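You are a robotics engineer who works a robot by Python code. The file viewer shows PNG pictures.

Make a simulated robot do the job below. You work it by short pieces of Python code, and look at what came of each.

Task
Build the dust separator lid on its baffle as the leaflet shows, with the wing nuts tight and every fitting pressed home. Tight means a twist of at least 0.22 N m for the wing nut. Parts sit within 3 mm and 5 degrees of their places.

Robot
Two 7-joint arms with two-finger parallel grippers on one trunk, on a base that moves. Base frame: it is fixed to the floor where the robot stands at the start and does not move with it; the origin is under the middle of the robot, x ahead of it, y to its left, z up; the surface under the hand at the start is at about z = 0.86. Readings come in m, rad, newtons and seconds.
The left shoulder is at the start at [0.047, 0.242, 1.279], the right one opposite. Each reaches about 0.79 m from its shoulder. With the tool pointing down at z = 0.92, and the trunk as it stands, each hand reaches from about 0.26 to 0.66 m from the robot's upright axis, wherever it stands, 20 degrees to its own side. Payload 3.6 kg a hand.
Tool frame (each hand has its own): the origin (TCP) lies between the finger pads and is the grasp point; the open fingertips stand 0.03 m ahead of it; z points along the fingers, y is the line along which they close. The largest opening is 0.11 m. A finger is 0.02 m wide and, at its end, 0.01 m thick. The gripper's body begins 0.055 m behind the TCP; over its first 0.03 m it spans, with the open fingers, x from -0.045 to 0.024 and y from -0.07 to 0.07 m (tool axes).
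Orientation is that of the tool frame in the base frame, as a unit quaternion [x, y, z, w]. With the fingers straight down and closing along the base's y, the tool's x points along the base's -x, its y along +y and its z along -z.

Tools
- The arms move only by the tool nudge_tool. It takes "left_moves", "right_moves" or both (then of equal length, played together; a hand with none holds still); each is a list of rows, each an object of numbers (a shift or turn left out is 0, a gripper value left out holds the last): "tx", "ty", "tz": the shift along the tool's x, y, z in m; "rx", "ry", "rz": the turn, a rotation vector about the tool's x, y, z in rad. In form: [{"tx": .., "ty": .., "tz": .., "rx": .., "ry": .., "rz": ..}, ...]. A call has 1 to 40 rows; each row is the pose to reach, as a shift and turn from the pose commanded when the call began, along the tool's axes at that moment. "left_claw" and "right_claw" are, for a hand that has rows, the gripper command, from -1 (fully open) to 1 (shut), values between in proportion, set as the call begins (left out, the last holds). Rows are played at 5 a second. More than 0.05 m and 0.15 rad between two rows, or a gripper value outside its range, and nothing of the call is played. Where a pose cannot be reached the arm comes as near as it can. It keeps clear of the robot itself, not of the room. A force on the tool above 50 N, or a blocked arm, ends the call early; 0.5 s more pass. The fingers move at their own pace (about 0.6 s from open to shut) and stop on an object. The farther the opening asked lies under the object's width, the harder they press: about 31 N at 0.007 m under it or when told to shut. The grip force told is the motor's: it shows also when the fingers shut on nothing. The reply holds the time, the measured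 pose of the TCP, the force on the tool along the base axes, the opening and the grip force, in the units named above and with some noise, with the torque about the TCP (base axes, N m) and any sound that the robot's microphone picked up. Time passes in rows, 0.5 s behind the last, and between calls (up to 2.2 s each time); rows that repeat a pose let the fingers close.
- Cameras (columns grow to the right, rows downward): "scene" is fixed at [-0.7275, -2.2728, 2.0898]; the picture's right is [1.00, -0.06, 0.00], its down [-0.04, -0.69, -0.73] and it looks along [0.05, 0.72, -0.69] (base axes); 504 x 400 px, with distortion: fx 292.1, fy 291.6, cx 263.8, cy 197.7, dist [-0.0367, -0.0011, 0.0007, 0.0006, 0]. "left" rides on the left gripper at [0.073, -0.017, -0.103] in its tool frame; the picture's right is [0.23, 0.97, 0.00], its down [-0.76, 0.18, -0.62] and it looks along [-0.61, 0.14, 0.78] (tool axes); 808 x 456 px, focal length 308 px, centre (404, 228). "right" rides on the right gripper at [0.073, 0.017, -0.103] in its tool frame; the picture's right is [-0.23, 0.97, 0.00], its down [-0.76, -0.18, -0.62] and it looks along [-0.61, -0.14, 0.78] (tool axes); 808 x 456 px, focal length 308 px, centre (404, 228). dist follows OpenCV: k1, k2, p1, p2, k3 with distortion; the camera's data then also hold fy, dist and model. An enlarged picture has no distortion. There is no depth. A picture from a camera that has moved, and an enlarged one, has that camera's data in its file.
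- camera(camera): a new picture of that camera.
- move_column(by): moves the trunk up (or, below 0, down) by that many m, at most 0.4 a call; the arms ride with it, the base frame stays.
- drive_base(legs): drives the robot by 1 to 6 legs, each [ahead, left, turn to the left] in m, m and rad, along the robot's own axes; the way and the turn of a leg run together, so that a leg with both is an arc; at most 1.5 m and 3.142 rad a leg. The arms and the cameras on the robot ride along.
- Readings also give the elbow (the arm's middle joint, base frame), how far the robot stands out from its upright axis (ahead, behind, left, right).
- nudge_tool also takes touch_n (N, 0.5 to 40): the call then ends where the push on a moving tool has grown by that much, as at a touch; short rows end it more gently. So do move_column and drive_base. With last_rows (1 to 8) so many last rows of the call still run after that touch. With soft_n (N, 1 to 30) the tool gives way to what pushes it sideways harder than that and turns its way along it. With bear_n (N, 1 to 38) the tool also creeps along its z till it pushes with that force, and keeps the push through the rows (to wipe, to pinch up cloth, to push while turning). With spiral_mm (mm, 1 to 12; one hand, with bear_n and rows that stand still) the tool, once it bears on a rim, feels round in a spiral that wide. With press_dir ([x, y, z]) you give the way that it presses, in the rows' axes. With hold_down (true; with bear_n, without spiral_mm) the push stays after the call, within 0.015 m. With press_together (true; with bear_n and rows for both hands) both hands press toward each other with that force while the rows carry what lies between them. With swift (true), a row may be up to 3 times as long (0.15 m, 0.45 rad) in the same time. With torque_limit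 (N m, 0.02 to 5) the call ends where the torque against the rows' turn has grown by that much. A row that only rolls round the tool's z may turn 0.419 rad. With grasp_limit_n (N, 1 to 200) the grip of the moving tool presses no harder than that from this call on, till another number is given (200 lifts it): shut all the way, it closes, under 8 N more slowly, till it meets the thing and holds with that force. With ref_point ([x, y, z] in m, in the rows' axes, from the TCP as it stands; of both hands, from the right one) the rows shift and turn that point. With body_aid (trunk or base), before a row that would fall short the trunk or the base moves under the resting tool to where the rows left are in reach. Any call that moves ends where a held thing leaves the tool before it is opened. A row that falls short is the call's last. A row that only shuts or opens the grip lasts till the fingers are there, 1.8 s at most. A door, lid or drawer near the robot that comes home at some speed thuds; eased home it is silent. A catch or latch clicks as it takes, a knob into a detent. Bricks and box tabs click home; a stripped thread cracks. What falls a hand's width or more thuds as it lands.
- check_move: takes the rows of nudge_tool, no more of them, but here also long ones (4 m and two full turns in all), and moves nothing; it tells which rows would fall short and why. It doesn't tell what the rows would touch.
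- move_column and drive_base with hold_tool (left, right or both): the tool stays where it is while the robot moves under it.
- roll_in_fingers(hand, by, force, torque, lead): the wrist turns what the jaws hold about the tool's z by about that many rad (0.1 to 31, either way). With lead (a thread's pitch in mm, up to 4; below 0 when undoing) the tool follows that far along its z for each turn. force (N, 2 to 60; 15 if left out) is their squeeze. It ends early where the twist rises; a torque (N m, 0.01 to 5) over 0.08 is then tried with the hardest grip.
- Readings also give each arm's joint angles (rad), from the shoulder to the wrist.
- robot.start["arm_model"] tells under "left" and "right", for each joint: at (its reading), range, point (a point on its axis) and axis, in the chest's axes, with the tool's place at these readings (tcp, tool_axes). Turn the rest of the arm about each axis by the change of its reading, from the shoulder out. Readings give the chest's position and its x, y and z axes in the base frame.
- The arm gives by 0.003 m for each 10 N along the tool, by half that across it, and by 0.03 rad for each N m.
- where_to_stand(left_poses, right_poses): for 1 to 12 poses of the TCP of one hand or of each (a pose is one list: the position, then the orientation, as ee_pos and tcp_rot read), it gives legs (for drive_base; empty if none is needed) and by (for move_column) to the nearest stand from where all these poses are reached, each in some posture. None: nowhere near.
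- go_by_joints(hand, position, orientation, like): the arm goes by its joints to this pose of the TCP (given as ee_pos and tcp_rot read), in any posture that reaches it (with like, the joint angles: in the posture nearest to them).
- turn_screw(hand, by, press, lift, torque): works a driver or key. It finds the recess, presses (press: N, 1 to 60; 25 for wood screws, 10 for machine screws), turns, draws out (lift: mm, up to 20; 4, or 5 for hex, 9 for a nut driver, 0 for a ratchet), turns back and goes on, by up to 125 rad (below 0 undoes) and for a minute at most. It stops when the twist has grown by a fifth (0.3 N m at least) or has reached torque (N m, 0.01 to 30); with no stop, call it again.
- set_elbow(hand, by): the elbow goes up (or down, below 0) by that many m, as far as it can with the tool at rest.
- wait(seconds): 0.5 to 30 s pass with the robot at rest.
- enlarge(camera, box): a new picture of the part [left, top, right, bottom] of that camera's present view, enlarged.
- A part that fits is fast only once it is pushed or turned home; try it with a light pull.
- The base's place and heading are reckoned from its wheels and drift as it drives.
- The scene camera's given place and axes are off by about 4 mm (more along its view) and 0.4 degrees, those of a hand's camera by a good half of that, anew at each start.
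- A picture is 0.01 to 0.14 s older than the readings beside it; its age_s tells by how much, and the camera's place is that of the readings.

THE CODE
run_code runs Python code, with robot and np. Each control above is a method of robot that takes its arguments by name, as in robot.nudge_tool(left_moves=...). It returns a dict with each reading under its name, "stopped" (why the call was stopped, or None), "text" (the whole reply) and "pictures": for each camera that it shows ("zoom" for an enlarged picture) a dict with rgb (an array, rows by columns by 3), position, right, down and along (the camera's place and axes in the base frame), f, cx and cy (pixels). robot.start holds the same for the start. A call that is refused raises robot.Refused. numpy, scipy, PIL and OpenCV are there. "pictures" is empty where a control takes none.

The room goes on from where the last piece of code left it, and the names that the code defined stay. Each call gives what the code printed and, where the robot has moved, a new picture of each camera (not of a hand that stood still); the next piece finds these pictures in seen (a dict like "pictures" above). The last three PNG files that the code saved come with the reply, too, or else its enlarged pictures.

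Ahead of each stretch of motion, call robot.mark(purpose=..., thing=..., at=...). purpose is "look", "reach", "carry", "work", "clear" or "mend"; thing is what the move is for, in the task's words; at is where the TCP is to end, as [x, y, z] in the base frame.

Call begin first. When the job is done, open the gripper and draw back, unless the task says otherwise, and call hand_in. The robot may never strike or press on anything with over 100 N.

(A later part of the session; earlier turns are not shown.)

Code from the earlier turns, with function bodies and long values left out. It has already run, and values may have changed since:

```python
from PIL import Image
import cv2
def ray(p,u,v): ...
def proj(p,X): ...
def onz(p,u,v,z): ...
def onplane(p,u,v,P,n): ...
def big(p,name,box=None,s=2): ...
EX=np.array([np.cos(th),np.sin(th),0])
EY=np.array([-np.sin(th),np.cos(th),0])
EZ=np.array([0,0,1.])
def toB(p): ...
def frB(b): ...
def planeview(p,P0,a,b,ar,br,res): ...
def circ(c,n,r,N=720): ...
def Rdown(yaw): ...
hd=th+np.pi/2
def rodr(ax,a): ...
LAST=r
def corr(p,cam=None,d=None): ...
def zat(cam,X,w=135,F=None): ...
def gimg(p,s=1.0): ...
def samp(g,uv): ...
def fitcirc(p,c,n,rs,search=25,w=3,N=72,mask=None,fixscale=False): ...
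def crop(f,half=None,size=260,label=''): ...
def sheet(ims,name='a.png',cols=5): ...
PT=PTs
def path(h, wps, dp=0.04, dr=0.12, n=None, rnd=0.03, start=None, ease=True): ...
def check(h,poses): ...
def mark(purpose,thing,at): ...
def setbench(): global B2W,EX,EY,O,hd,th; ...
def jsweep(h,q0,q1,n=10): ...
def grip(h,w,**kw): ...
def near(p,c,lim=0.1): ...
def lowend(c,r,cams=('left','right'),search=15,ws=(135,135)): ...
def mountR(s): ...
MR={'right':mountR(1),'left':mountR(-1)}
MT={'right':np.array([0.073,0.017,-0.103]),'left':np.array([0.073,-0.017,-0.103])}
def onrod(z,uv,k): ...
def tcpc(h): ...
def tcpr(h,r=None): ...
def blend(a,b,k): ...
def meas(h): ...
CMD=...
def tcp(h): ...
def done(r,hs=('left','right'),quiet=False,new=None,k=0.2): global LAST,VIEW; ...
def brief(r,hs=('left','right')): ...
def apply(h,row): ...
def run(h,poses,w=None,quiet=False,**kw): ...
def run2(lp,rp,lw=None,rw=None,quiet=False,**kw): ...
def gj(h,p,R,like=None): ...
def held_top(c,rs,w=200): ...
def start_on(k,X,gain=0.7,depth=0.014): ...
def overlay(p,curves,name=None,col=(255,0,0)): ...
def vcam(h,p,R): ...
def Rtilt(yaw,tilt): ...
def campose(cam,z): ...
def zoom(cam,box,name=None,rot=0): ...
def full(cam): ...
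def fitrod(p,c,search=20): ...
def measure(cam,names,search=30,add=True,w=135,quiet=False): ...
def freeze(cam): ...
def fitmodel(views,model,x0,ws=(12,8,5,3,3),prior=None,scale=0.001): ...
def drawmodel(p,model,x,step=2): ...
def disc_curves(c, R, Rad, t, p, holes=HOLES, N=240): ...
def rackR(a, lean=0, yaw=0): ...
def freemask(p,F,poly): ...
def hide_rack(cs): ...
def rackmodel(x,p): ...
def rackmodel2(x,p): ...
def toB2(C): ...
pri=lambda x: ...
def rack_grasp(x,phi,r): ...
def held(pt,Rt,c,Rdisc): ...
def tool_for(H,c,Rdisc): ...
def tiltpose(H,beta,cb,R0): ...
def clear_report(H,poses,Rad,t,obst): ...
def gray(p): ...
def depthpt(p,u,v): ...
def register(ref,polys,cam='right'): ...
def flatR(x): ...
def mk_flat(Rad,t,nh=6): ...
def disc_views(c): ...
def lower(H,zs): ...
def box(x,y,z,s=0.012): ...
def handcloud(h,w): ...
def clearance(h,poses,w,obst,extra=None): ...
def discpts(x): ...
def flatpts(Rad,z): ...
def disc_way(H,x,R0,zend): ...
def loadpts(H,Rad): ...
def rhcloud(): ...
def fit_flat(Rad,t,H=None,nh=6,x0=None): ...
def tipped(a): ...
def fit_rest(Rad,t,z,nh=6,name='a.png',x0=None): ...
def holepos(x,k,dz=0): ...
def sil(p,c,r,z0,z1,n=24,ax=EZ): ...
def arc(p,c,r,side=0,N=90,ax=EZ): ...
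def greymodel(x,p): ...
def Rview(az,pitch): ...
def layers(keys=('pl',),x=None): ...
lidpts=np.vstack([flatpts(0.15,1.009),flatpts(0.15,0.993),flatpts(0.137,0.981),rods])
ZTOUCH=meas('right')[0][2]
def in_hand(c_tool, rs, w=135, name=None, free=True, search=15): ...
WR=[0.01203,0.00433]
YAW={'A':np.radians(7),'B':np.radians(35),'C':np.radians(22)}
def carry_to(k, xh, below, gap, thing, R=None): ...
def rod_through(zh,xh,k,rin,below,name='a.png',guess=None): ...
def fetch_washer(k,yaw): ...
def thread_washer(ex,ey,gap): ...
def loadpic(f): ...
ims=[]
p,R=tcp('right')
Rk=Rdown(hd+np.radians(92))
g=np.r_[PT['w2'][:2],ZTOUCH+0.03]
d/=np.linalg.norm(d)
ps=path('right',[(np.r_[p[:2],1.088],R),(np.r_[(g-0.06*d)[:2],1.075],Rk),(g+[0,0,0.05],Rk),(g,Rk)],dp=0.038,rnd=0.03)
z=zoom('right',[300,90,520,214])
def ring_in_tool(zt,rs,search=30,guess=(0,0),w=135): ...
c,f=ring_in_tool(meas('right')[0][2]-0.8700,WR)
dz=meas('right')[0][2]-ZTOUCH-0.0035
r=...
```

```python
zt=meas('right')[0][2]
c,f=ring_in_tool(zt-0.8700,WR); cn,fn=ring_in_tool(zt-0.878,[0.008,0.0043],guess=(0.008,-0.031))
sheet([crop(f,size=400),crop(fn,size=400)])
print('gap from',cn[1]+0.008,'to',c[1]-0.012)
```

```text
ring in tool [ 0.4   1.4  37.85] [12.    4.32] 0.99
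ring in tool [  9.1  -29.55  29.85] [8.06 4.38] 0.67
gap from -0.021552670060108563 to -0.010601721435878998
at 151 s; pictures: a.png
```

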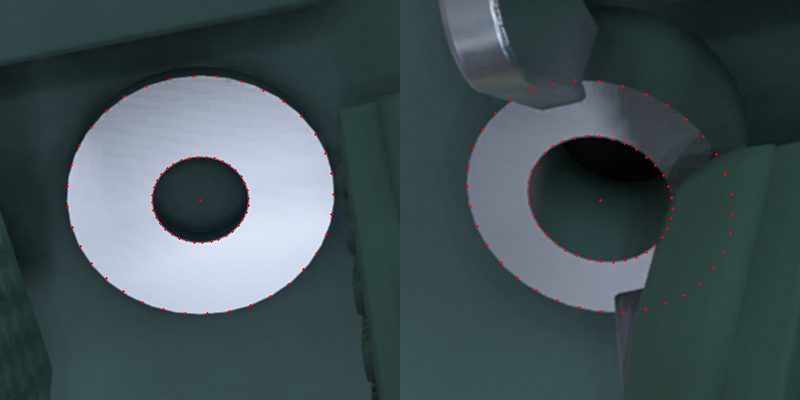

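```python
rows=[dict(ty=0.003,tz=-0.0006),dict(ty=0.005,tz=0.0),dict(ty=0.005,tz=0.003),dict(ty=0.005,tz=0.006),dict(ty=0.0025,tz=0.0062),dict(ty=0.0012,tz=0.0064)]+[dict(ty=0.0014,tz=a) for a in(0.0072,0.008,0.009,0.0098,0.0106,0.0114,0.0122,0.013)]
mark('mend','washer',np.r_[PT['w2'][:2],ZTOUCH])
r=run('right',rows,touch_n=2.5)
zt=meas('right')[0][2]; c,f=ring_in_tool(zt-0.8700,WR)
if zt<0.8992 and f['r'][0]>0.0119 and abs(c[1])<0.0018:
    CMD['right']=(CMD['right'][0],blend(CMD['right'],(CMD['right'][0],Rk),0.7)[1])
    grip('right',0.0,grasp_limit_n=10); xh,_=in_hand(np.array([0,0,0.0285]),WR,name='a.png')
```

```text
right pos [ 0.2817 -0.6691  0.8985] B [ 0.3236 -0.123   0.8985] -cmd [0. 0. 0.] [0. 0. 0.] F [0.3, 0.7, 1.0] M [-0.01, -0.03, -0.01] w 0.028 grip 0.1 q [ 0.54  1.54 -1.13  2.1   1.5  -1.21 -0.34]
t 153.8 stopped stopped in row 12 (right hand): the force on the tool changed by as much as was asked; the commanded pose now lies on the row's line, as far along as the tool got ["stopped in row 12 (right hand): the force on the tool changed by as much as was asked; the commanded pose now lies on the row's line, as far along as the tool got"]
ring in tool [ 0.25 -0.5  28.5 ] [12.    4.33] 0.95
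right pos [ 0.2819 -0.6692  0.8985] B [ 0.3237 -0.1228  0.8985] -cmd [ 0.1 -0.1  0. ] [ 3.  1. -0.] F [-1.0, -0.3, 1.7] M [-0.02, 0.01, 0.01] w 0.0221 grip 9.3 q [ 0.54  1.54 -1.13  2.1   1.5  -1.21 -0.33]
t 154.8 stopped None 
in hand mm [ 1.34  0.14 28.64] tilt deg [0.4 0.1] {0: (75, 0.81), 1: (90, 1.0)}
at 155 s; pictures: scene, right, a.png
```

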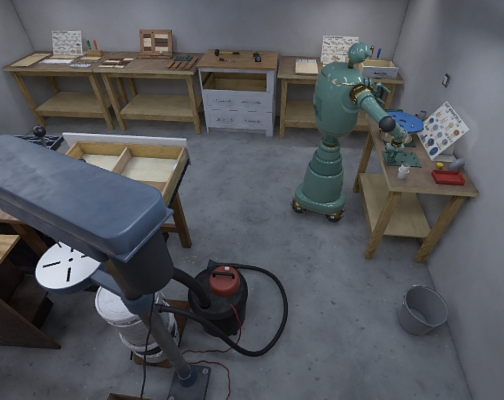

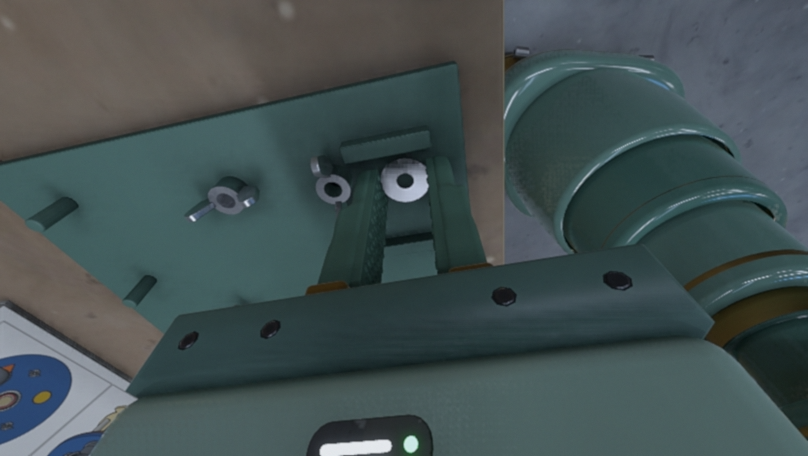

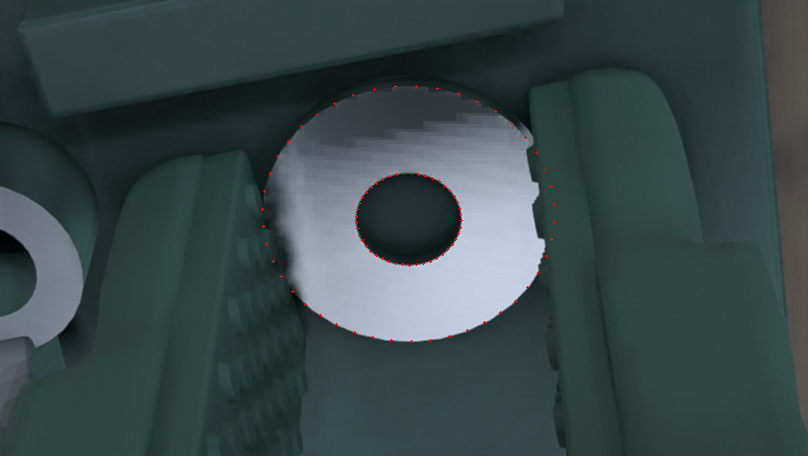

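```python
def carry_to(k,xh,below,gap,thing,R=None,w=0.024):
    R=Rdown(hd+YAW[k]) if R is None else R; p,R0=tcp('right'); tgt=PT[k]+[0,0,gap+below]-R@xh[:3]
    zc=tgt[2]+0.028; d=(p-tgt)*[1,1,0]; d/=np.linalg.norm(d)
    ps=path('right',[(p+[0,0,0.04],R0),(np.r_[p[:2],zc-0.005],blend((p,R0),(p,R),0.3)[1]),(np.r_[(tgt+0.025*d)[:2],zc],R),(tgt,R)],dp=0.035,rnd=0.025)
    clearance('right',ps[:-3],w,dict(lid=lidpts))
    mark('carry',thing,tgt); return run('right',ps+[ps[-1]])
carry_to('B',xh,0.002,0.003,'washer')
xh,zh=in_hand(xh[:3],WR); e,gap=rod_through(zh,xh,'B',0.00433,0.002)
zl=zat('left',PT['B']); big(zl,'b.png',(250,0,550,230),3)
```

```text
lid: fingers 0.047@13 body 0.115@13
right pos [ 0.5236 -0.3042  1.0633] B [-0.0779  0.0517  1.0633] -cmd [-0.5  0.9 -0.3] [-3.  2.  3.] F [0.5, 0.3, -0.6] M [-0.01, -0.03, 0.01] w 0.0221 grip 9.0 q [ 1.32  0.17 -1.03  1.16  1.94 -2.35  1.36]
t 159.4 stopped None 
in hand mm [ 1.18  0.17 28.76] tilt deg [0.4 0.1] {0: (71, 0.93), 1: (87, 0.94)}
rod - hole in tool mm -0.0 -1.5 gap 2.6 score 58.9
at 159 s; pictures: scene, right, a.png, b.png
```

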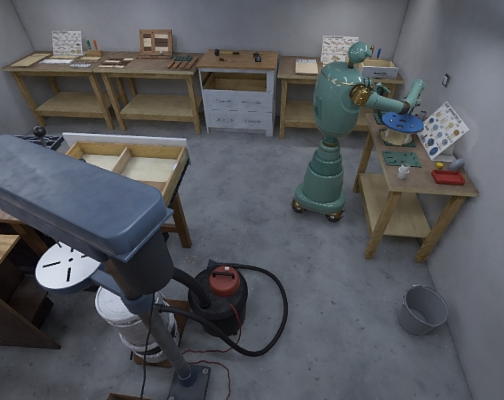

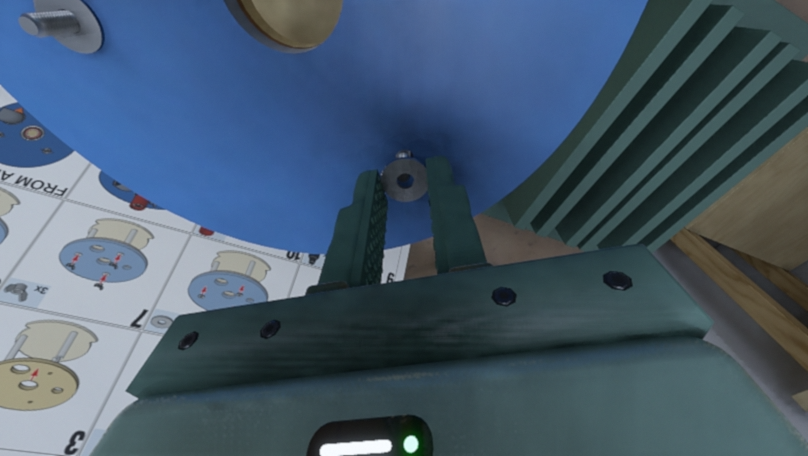

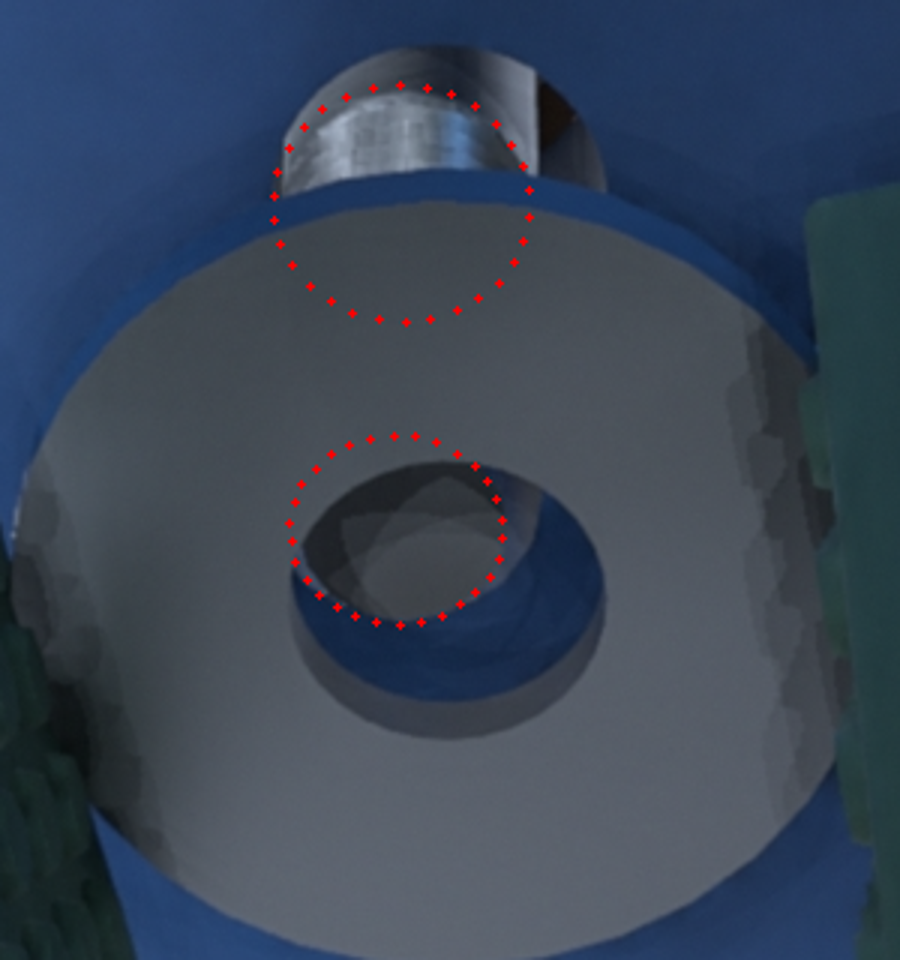

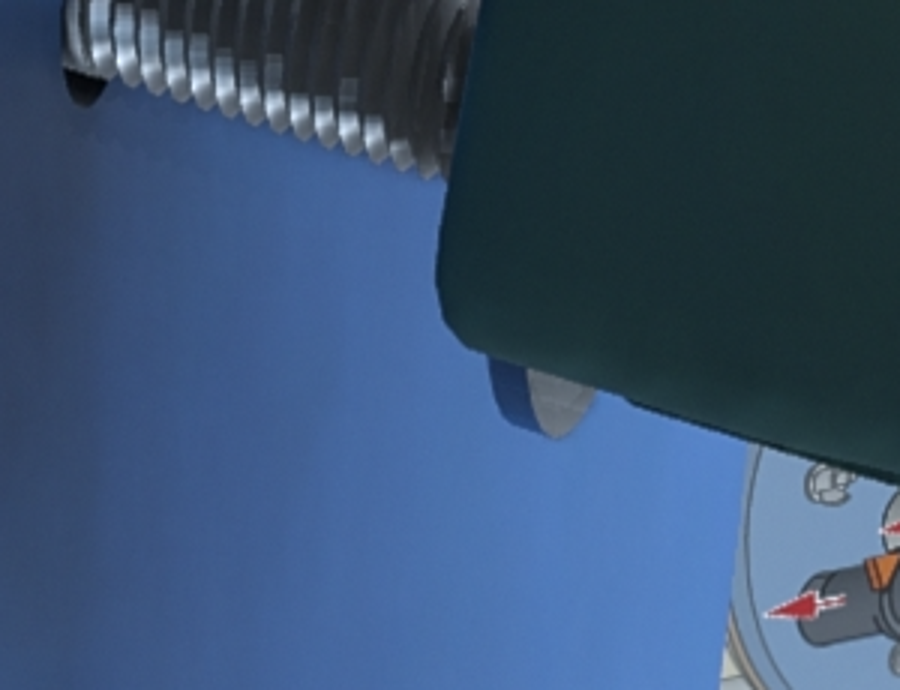

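```python
mark('carry','washer',PT['B']+[0,0,0.011])
r=thread_washer(-0.0002,-0.0014,0.0028)
zoom('right',[338,145,473,221],'c.png')
assert not r['stopped']
def hover_nut(k,yaw,hold=2,w=0.034):
    p,R=tcp('right'); Rk=Rdown(hd+np.radians(yaw)); g=np.r_[PT[k][:2],ZTOUCH+0.035]; d=(g-p)*[1,1,0]; d/=np.linalg.norm(d)
    ps=path('right',[(np.r_[p[:2],1.092],R),(np.r_[(g-0.01*d)[:2],1.085],Rk),(g+[0,0,0.08],Rk),(g,Rk)],dp=0.038,dr=0.14,rnd=0.022)
    clearance('right',ps[2:],w,dict(lid=lidpts)); return [(p,R)]*hold+ps,Rk
ps,Rk=hover_nut('n1',112)
mark('reach','wing nut',ps[-1][0]); run('right',ps,w=0.034)
c,f=ring_in_tool(meas('right')[0][2]-0.878,[0.008,0.0043]); Image.fromarray(overlay(f['p'],[circ(c,EZ,0.008,40),c+np.array([[x,y,-0.010] for x in(-0.018,0.018) for y in(-0.0015,0.0015)])])).save('a.png')
```

```text
right pos [ 0.5244 -0.3058  1.041 ] B [-0.0765  0.0527  1.041 ] -cmd [-0.4  0.4 -0.7] [-2.  3.  2.] F [0.0, -0.5, 0.3] M [-0.03, 0.02, -0.01] w 0.0222 grip 9.8 q [ 1.28  0.17 -1.03  1.15  1.87 -2.3   1.3 ]
t 161.3 stopped None 
lid: fingers 0.029@3 body 0.029@13
right pos [ 0.4165 -0.6092  0.9311] B [ 0.2411 -0.0006  0.9311] -cmd [-1.7 -0.2 -1.9] [ 0. -2.  1.] F [0.5, 0.0, -0.3] M [-0.03, 0.01, -0.01] w 0.0339 grip 0.0 q [ 0.47  0.89 -0.44  1.78  1.71 -2.15 -0.5 ]
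t 165.6 stopped None 
ring in tool [ 1.46 -1.46 53.07] [8.01 4.32] 0.93
at 166 s; pictures: scene, right, c.png, a.png
```

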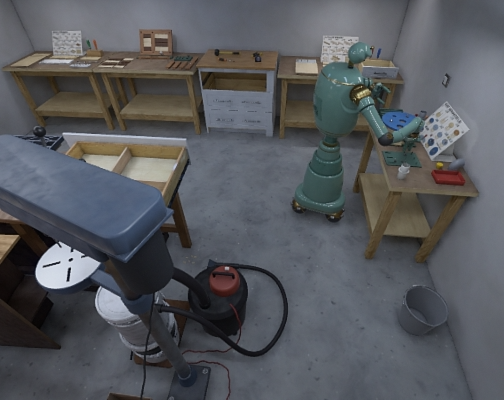

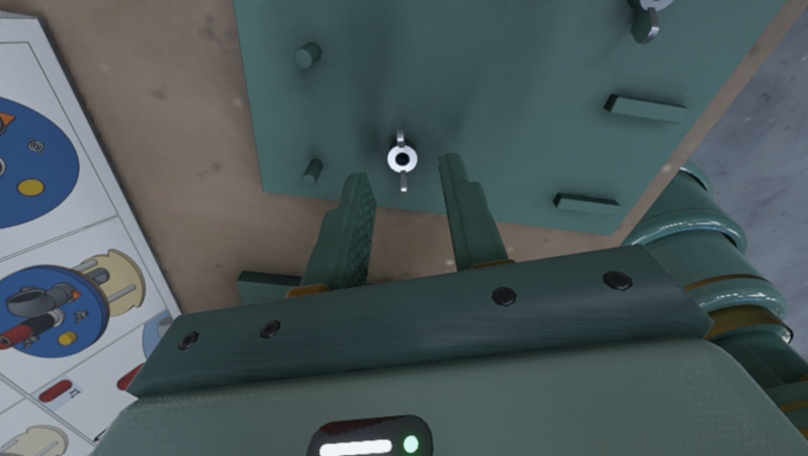

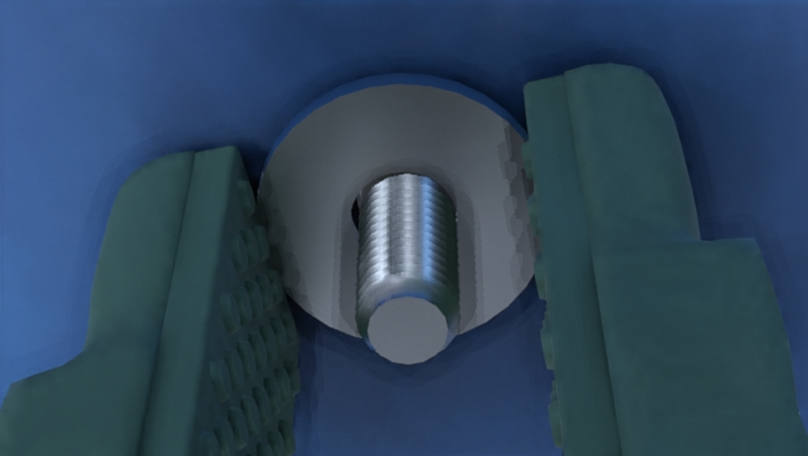

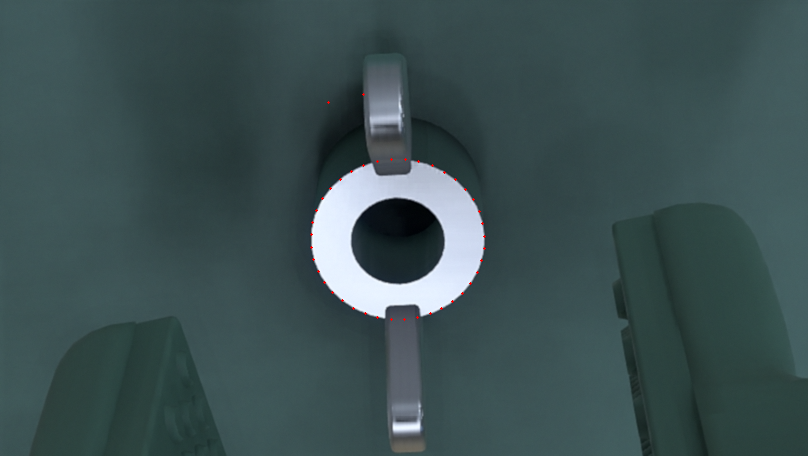

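```python
print('elbow',toB(LAST['right_elbow']))
def wing_angle(z,c,guess=0,span=0.6):
    # wings meet the hub's top as two notches: darkest/most different line across the annulus
    g=gimg(z,1.0); best=[]
    ring=samp(g,proj(z,circ(c,EZ,0.0068,120))); med=np.median(ring,0)
    for a in np.arange(guess-span,guess+span,0.005):
        u=np.array([np.cos(a),np.sin(a),0]); v=np.array([-u[1],u[0],0]); Pn=np.array([c+s*r*u+t*v for s in(1,-1) for r in(0.0071,0.0075) for t in(-0.0012,-0.0006,0,0.0006,0.0012)])
        Pb=np.array([c+s*r*u+t*v for s in(1,-1) for r in(0.0068,0.0072) for t in(-0.002,0.002)])
        best.append((np.linalg.norm(samp(g,proj(z,Pn))-med,axis=1).mean()-np.linalg.norm(samp(g,proj(z,Pb))-med,axis=1).mean(),a))
    return max(best)[1]
d=onz(f['p'],392,174,c[2])-onz(f['p'],402,306,c[2]); a=np.arctan2(d[1],d[0]); print('wing angle',a,wing_angle(f['p'],c),np.linalg.norm(d))
def pick_nut(c,a):
    dz=meas('right')[0][2]-(ZTOUCH+0.002); mark('reach','wing nut',tcp('right')[0]-[0,0,dz])
    r=run('right',[dict(tx=float(c[0]*min(1,1.6*s)),ty=float(c[1]*min(1,1.6*s)),rz=float(a*min(1,1.6*s)),tz=float(dz*s)) for s in(0.25,0.6,0.88,1.0)])
    assert np.linalg.norm(r['right_wrist_force'])<2.5
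    c,f=ring_in_tool(meas('right')[0][2]-0.878,[0.008,0.0043]); assert f['inl']>0.6 and np.abs(c[:2]).max()<0.003
    r=run('right',[dict(tx=float(c[0]),ty=float(c[1]))]*2,w=0.0,grasp_limit_n=200); assert 0.012<r['right_width']<0.018
    return in_hand(np.array([0,0,0.022]),[0.008,0.0043],name='a.png')[0]
xh=pick_nut(c,a)
```

```text
elbow [ 0.4055 -0.2326  1.0915]
wing angle 0.1639474220539184 0.19000000000000072 0.013203708491646452
right pos [ 0.4203 -0.6097  0.9014] B [0.241  0.0032 0.9014] -cmd [ 0.3  0.3 -0.8] [-0.  1.  0.] F [-0.7, -0.3, 0.4] M [0.02, 0.04, -0.03] w 0.0339 grip 0.1 q [ 0.43  0.83 -0.42  1.7   1.6  -2.09 -0.43]
t 166.8 stopped None 
ring in tool [-0.65  1.51 23.41] [7.96 4.33] 0.78
right pos [ 0.4186 -0.6089  0.9019] B [0.2404 0.0014 0.9019] -cmd [ 0.1  0.5 -0.2] [-0.  1.  0.] F [-0.6, -0.8, 0.4] M [0.0, -0.01, 0.05] w 0.0149 grip 31.1 q [ 0.43  0.83 -0.42  1.71  1.6  -2.09 -0.42]
t 167.3 stopped None 
in hand mm [ 1.48  0.32 22.03] tilt deg [1.  2.3] {0: (59, 0.63), 1: (88, 0.89)}
at 167 s; pictures: scene, right, a.png
```

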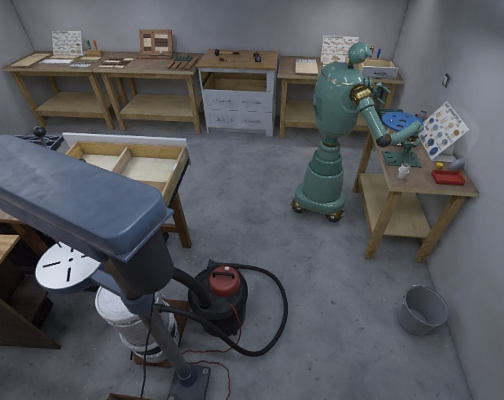

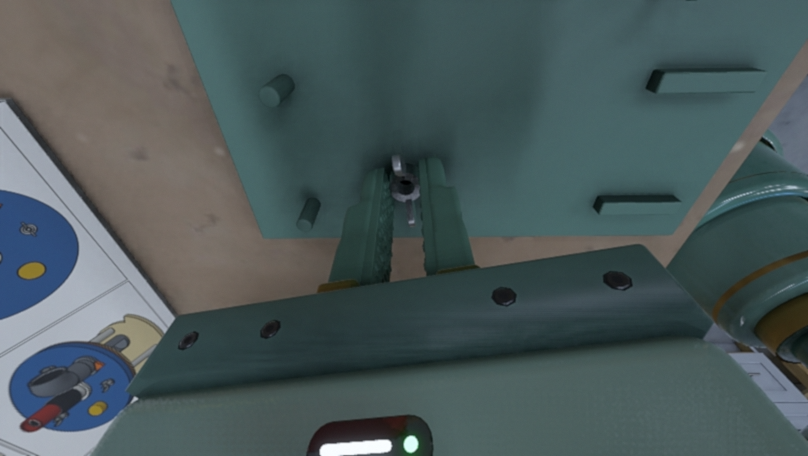

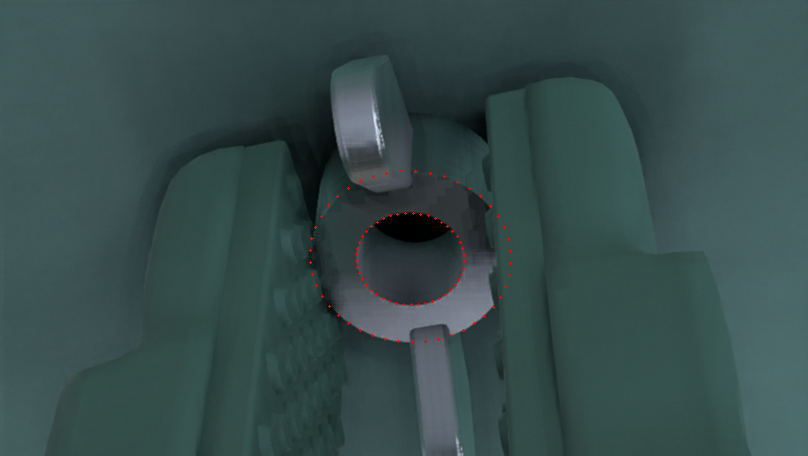

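```python
xh=np.array([0.0006,0.00012,0.0235,0,0])
def nut_path(k,xh,yaw,gap=0.003):
    R=Rdown(hd+np.radians(yaw)); p,R0=tcp('right'); tgt=PT[k]+[0,0,gap+0.010]-R@xh[:3]
    zc=tgt[2]+0.026; d=(p-tgt)*[1,1,0]; d/=np.linalg.norm(d)
    ps=path('right',[(p+[0,0,0.05],R0),(np.r_[p[:2],zc-0.005],R0),(np.r_[(tgt+0.02*d)[:2],zc],R),(tgt,R)],dp=0.035,dr=0.14,rnd=0.025)
    clearance('right',ps[:-3],0.016,dict(lid=lidpts,left=tcp('left')[0]+np.vstack(handcloud('left',0.09))@tcp('left')[1].T)); return ps+[ps[-1]]
ps=nut_path('B',xh,215)
extra=[(ps[-1][0],ps[-1][1]@rodr(EZ,a)) for a in np.linspace(0.4,3.2,8)]
print(len(ps)); check('right',ps); check('right',(ps+extra)[-40:]) if len(ps)+8<=40 else None
```

```text
lid: fingers 0.031@12 body 0.041@1
left: fingers 0.172@18 body 0.118@18
23
check: every row is in reach
check: every row is in reach
at 167 s; pictures: scene
```

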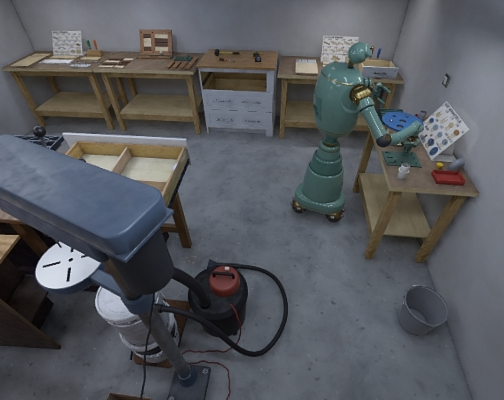

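```python
mark('carry','wing nut',ps[-1][0]); r=run('right',ps); print([l for l in r['text'].split('\n') if 'allow' in l],toB(r['right_elbow']))
zh=zoom('right',[338,130,473,236],'a.png')
zl=zat('left',PT['B']); big(zl,'b.png',(250,0,620,260),3)
```

```text
right pos [ 0.5219 -0.3062  1.0669] B [-0.0757  0.0504  1.0669] -cmd [-0.4 -0.2  0.3] [ 4. -4.  3.] F [0.7, -0.4, 0.3] M [0.0, -0.02, -0.01] w 0.0149 grip 31.2 q [ 1.31  0.18 -1.    1.19  1.95 -2.39 -1.75]
t 172.1 stopped None 
["right joints allow a turn about the tool's z of: [5.411, -1.396]"] [ 0.1646 -0.0987  1.1815]
at 172 s; pictures: scene, right, a.png, b.png
```

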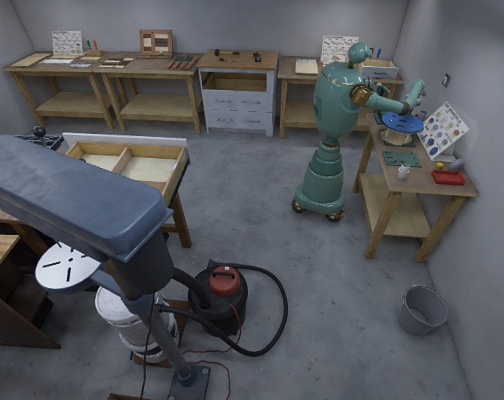

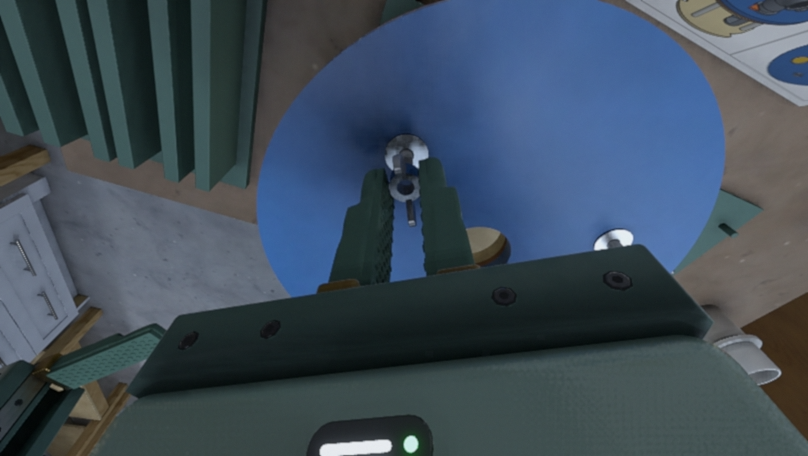

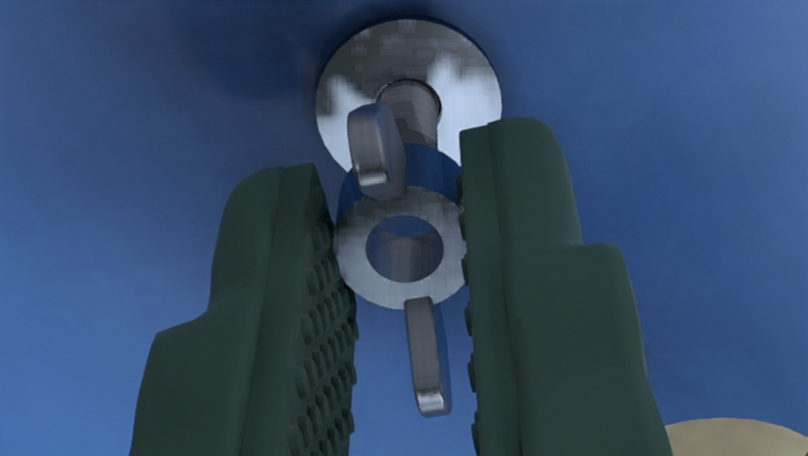

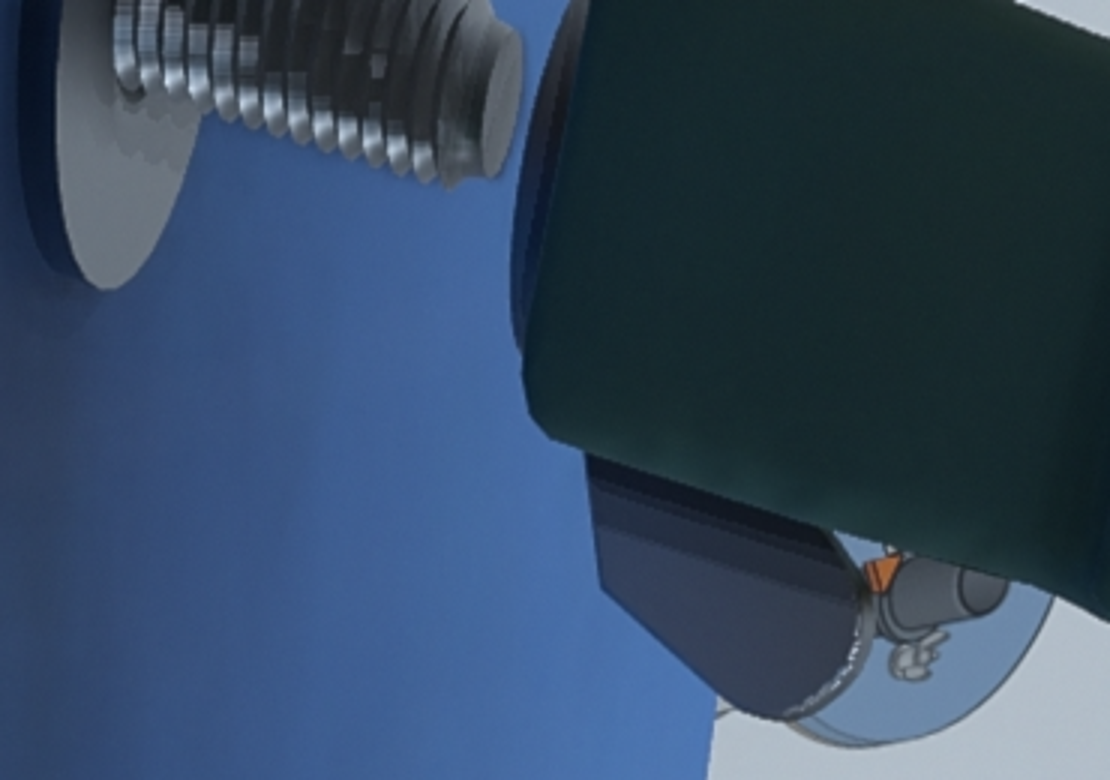

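```python
def toolzoom(box):
    z=zoom('right',box); z['raw']=(MR['right'],MT['right']); return corr(z)
def nut_offset(k,xh,tip_guess=None):
    p,R=blend(meas('right'),tcp('right'),0.5); zh=toolzoom([338,130,473,236])
    fn=fitcirc(zh,xh[:3],EZ,[0.008,0.0043],8); cn=onz(zh,*fn['uv'],xh[2])
    zw=p[2]-1.0115; fw=fitcirc(zh,np.array([0,0,zw]),EZ,[0.01203],25,N=180,mask=lambda V:V[:,0]>-0.004); cw=onz(zh,*fw['uv'],zw)
    print('nut',(cn*1000).round(2),(fn['r']*1000).round(2),'washer',(cw*1000).round(2),(fw['r']*1000).round(2),round(fw['inl'],2),'=> rod - nut (tool xy)',((cw-cn)[:2]*1000).round(2))
    zl=zat('left',PT[k]); ft=fitrod(zl,PT[k],22 if tip_guess is None else 3) ; o,d=ray(zl,*ft['uv']); T=o+d*((PT[k]-o)@d)
    cb=T+(p+R@(cn+[0,0,0.010])-PT[k]); m=near(zl,cb,0.45); fb=fitcirc(zl,cb,EZ,[0.008],7,N=240,mask=m,fixscale=True)
    dv=R@np.r_[0,(cn-cw)[1],0]; Nb=onplane(zl,*fb['uv'],T+dv,R[:,1]); e=R.T@(T-Nb); print('left: rod - nut base (tool)',(e*1000).round(2),'inl',round(ft['inl'],2),round(fb['inl'],2))
    im=overlay(zl,[circ(T,EZ,0.003,30),circ(Nb,EZ,0.008,50)]); u,v=ft['uv'].astype(int); v0=max(0,v-130)
    a=cv2.resize(im[v0:v0+260,max(0,u-160):u+160],None,fx=2,fy=2,interpolation=cv2.INTER_CUBIC); b=overlay(zh,[circ(cn,EZ,0.008,40),circ(cw,EZ,0.012,50)])[:,250:560]
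    out=np.zeros((max(a.shape[0],b.shape[0]),a.shape[1]+b.shape[1],3),np.uint8); out[:a.shape[0],:a.shape[1]]=a; out[:b.shape[0],a.shape[1]:]=b; Image.fromarray(out).save('a.png')
    return cn,cw-cn,e
cn,er,el=nut_offset('B',xh)
```

```text
nut [ 0.53  0.15 23.5 ] [7.94 4.33] washer [ 2.22  1.04 55.24] [12.07] 0.95 => rod - nut (tool xy) [1.69 0.89]
left: rod - nut base (tool) [1.76 0.89 3.84] inl 0.79 0.86
at 172 s; pictures: a.png
```

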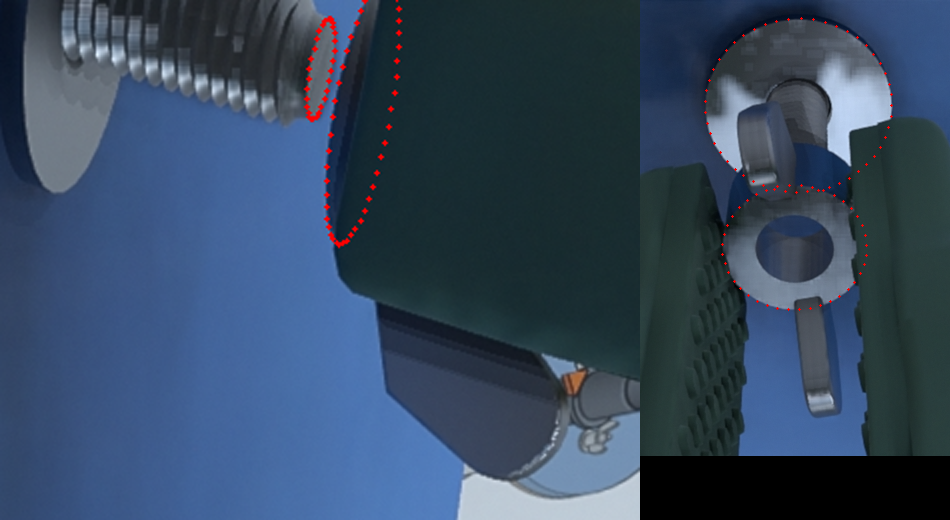

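```python
mark('carry','wing nut',PT['B']+[0,0,0.032])
run('right',[dict(tx=0.0016,ty=0.0008,tz=0.0015),dict(tx=0.0016,ty=0.0008,tz=0.002)])
cn,er,el=nut_offset('B',xh)
e=(er[:2]+el[:2])/2; assert np.abs(e).max()<0.002
r=run('right',[dict(tx=float(e[0]*0.8),ty=float(e[1]*0.8),tz=0.0008*i) for i in range(1,12)],touch_n=2.5)
zl=zat('left',PT['B']); big(zl,'b.png',(250,0,620,260),3)
```

```text
right pos [ 0.5232 -0.3053  1.0659] B [-0.0767  0.0515  1.0659] -cmd [-0.7  0.5  1.1] [ 3. -2.  2.] F [0.6, -0.4, -0.5] M [0.05, -0.03, 0.02] w 0.0149 grip 31.0 q [ 1.31  0.18 -1.    1.18  1.94 -2.38 -1.77]
t 172.6 stopped None 
nut [ 0.53  0.15 23.5 ] [7.93 4.33] washer [ 0.    0.76 53.91] [12.05] 0.92 => rod - nut (tool xy) [-0.53  0.61]
left: rod - nut base (tool) [0.81 0.61 1.06] inl 0.14 0.4
right pos [ 0.5248 -0.3072  1.0636] B [-0.0752  0.0534  1.0636] -cmd [0. 0. 0.] [0. 0. 0.] F [0.0, 0.5, -0.3] M [0.0, 0.01, 0.0] w 0.0149 grip 31.1 q [ 1.3   0.18 -1.    1.18  1.93 -2.38 -1.78]
t 174.1 stopped stopped in row 5 (right hand): the force on the tool changed by as much as was asked; the commanded pose now lies on the row's line, as far along as the tool got ["stopped in row 5 (right hand): the force on the tool changed by as much as was asked; the commanded pose now lies on the row's line, as far along as the tool got"]
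at 174 s; pictures: scene, right, a.png, b.png
```

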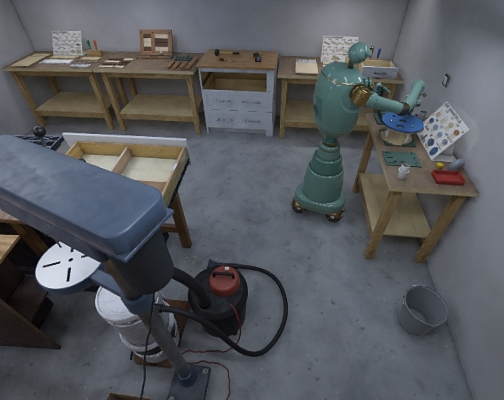

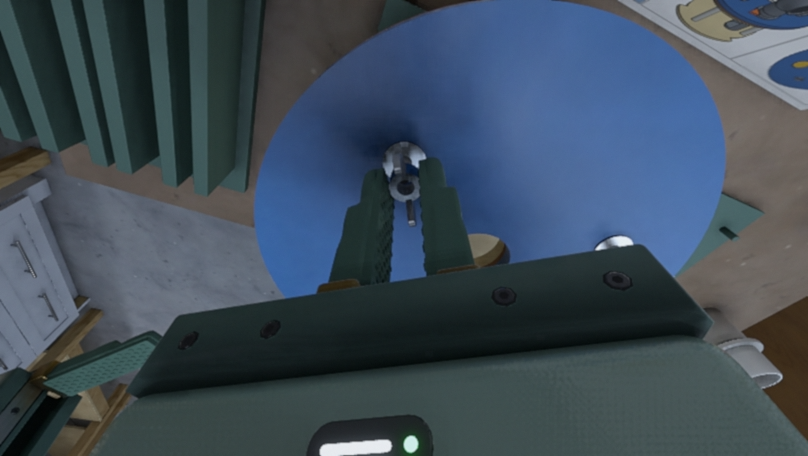

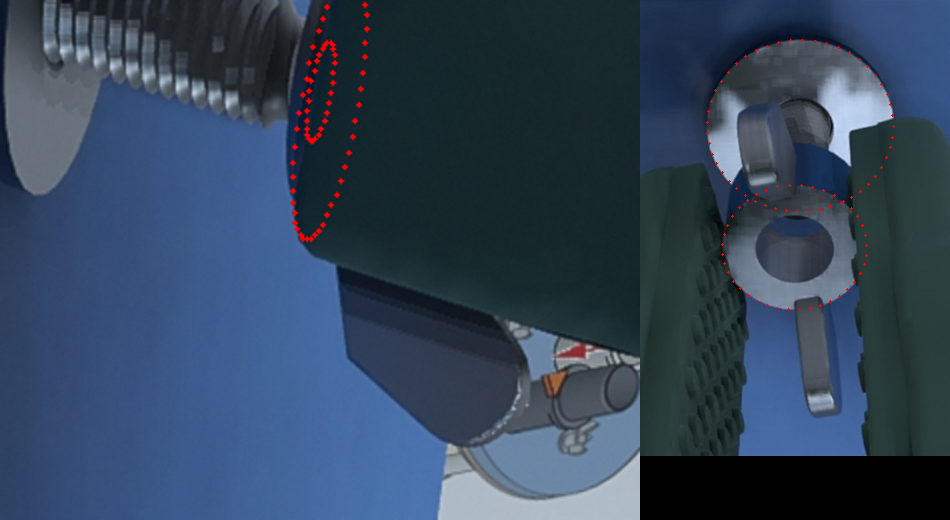

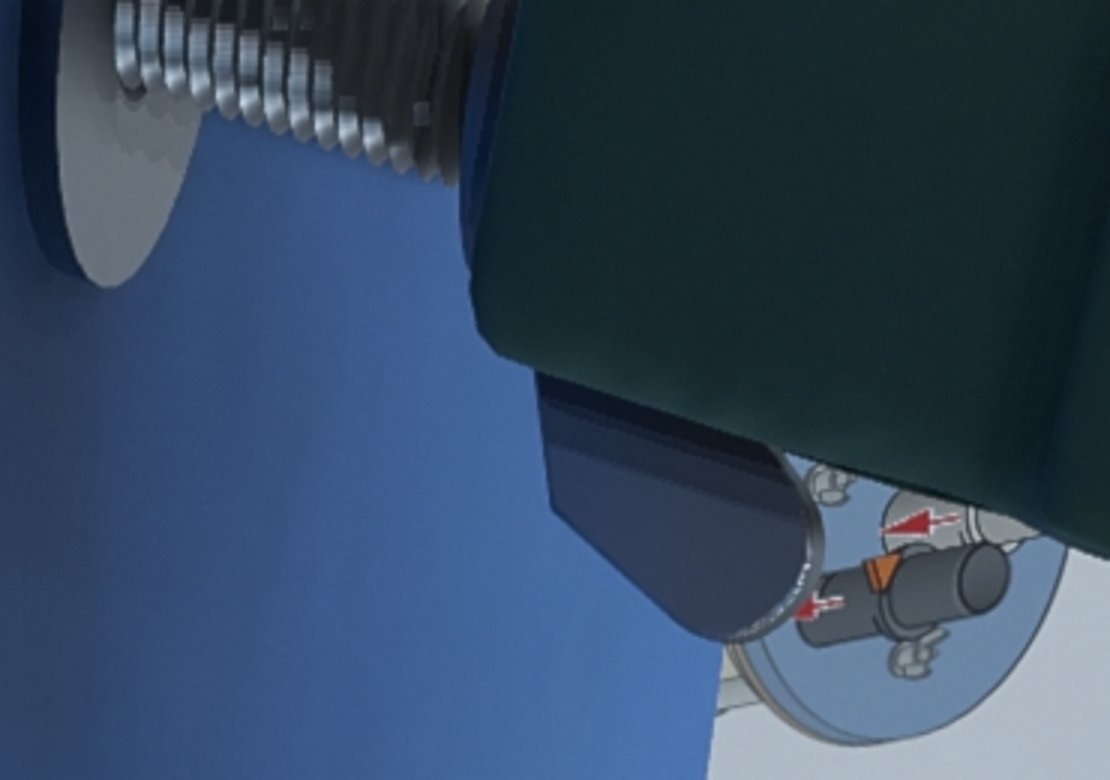

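```python
def left_ref(k):
    zl=zat('left',PT[k]); ft=fitrod(zl,PT[k],22); return ft
def nut_offset(k,xh,tipxy=None,search=7):
    p,R=blend(meas('right'),tcp('right'),0.5); zh=toolzoom([338,130,473,236])
    fn=fitcirc(zh,xh[:3],EZ,[0.008,0.0043],8); cn=onz(zh,*fn['uv'],xh[2])
    zw=p[2]-1.0115; fw=fitcirc(zh,np.array([0,0,zw]),EZ,[0.01203],25,N=180,mask=lambda V:V[:,0]>-0.002); cw=onz(zh,*fw['uv'],zw)
    print('nut',(cn*1000).round(2),(fn['r']*1000).round(2),'washer',(cw*1000).round(2),(fw['r']*1000).round(2),round(fw['inl'],2),'=> rod - nut (tool xy)',((cw-cn)[:2]*1000).round(2))
    # left view: the washer on the rod is the reference
    W=np.r_[PT[k][:2],1.0115]; zl=zat('left',PT[k]-[0,0,0.005]); fw2=fitcirc(zl,W,EZ,[0.012],22,N=240,mask=near(zl,W,-0.5),fixscale=True); o,d=ray(zl,*fw2['uv']); W2=o+d*((W-o)@d); T=W2+[0,0,0.0186]
    cb=T+R@np.r_[(cn-cw)[:2],0]; cb[2]=T[2]+(p[2]-0.01-cn[2]-1.030); fb=fitcirc(zl,cb,EZ,[0.008],search,N=240,mask=near(zl,cb,0.45),fixscale=True)
    Nb=onplane(zl,*fb['uv'],T+R@np.r_[0,(cn-cw)[1],0],R[:,1]); e=R.T@(T-Nb); print('left: rod tip - nut base (tool)',(e*1000).round(2),'inl',round(fw2['inl'],2),round(fb['inl'],2))
    im=overlay(zl,[circ(W2,EZ,0.012,50),circ(T,EZ,0.003,20),circ(Nb,EZ,0.008,50)]); u,v=proj(zl,T).astype(int); v0=max(0,v-130)
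    a=cv2.resize(im[v0:v0+260,max(0,u-190):u+130],None,fx=2,fy=2,interpolation=cv2.INTER_CUBIC); b=overlay(zh,[circ(cn,EZ,0.008,40),circ(cw,EZ,0.012,50)])[:,250:560]
    out=np.zeros((max(a.shape[0],b.shape[0]),a.shape[1]+b.shape[1],3),np.uint8); out[:a.shape[0],:a.shape[1]]=a; out[:b.shape[0],a.shape[1]:]=b; Image.fromarray(out).save('a.png')
    return cn,cw-cn,e
cn,er,el=nut_offset('B',xh)
```

```text
nut [ 0.52  0.15 23.5 ] [7.94 4.33] washer [-0.45 -0.78 52.08] [11.96] 0.9 => rod - nut (tool xy) [-0.97 -0.93]
left: rod tip - nut base (tool) [-0.97 -0.93 -0.49] inl 0.46 0.57
at 174 s; pictures: a.png
```

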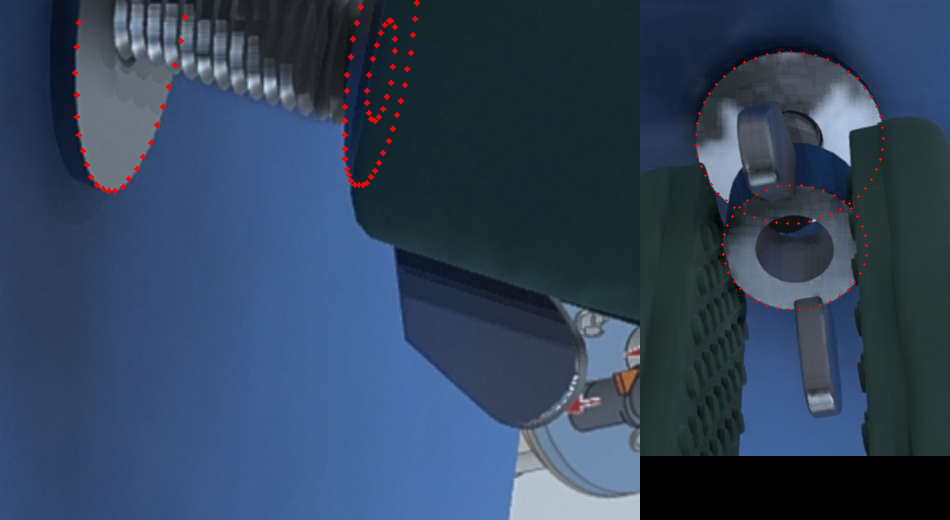

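```python
run('right',[dict(tx=-0.0007,ty=-0.0007,tz=-0.0002)]*2)
cn,er,el=nut_offset('B',xh)
```

```text
right pos [ 0.5247 -0.3064  1.0633] B [-0.0759  0.0532  1.0633] -cmd [ 0.7  0.3 -0.4] [ 0.  0. -0.] F [0.1, 0.4, 0.7] M [0.01, -0.01, -0.03] w 0.0149 grip 31.4 q [ 1.3   0.18 -1.    1.18  1.93 -2.38 -1.77]
t 174.6 stopped None 
nut [ 0.52  0.15 23.5 ] [7.93 4.33] washer [ 0.21  0.22 51.97] [12.] 0.97 => rod - nut (tool xy) [-0.31  0.07]
left: rod tip - nut base (tool) [-0.25  0.07 -0.62] inl 0.47 0.55
at 175 s; pictures: scene, a.png
```

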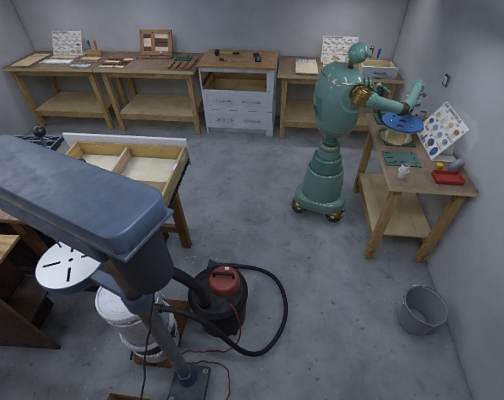

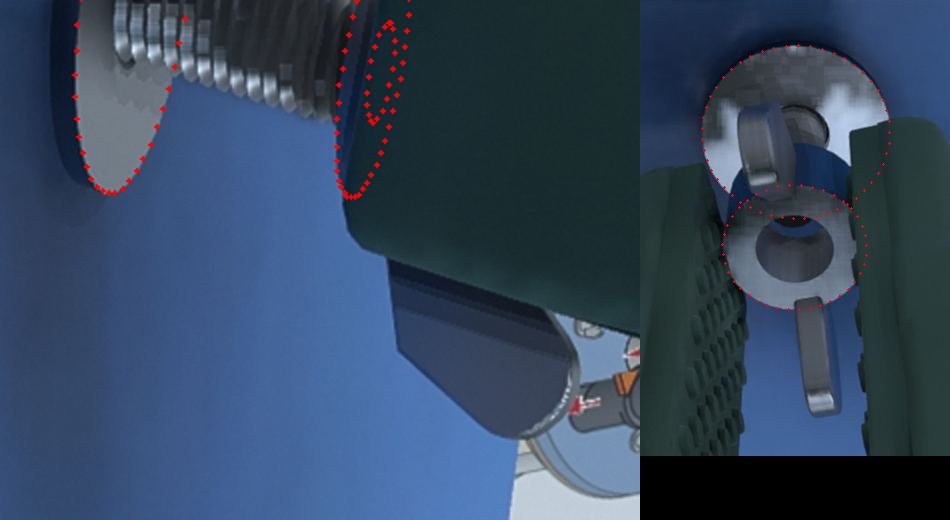

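```python
mark('work','wing nut',tcp('right')[0]-[0,0,0.002])
r=run('right',[dict(tx=-0.0002,tz=0.0007*i) for i in range(1,10)],touch_n=3)
cn,er,el=nut_offset('B',xh)
```

```text
right pos [ 0.5227 -0.3063  1.0584] B [-0.0756  0.0512  1.0584] -cmd [-0.9  0.3  0.8] [-0. -0.  0.] F [-0.2, 0.8, 0.6] M [0.0, -0.01, -0.01] w 0.0149 grip 31.4 q [ 1.29  0.18 -1.    1.18  1.91 -2.37 -1.78]
t 176.6 stopped None 
nut [ 0.53  0.16 23.5 ] [7.94 4.34] washer [ 0.6   0.8  46.51] [12.05] 0.87 => rod - nut (tool xy) [0.07 0.64]
left: rod tip - nut base (tool) [ 0.18  0.64 -6.51] inl 0.47 0.54
at 177 s; pictures: scene, right, a.png
```

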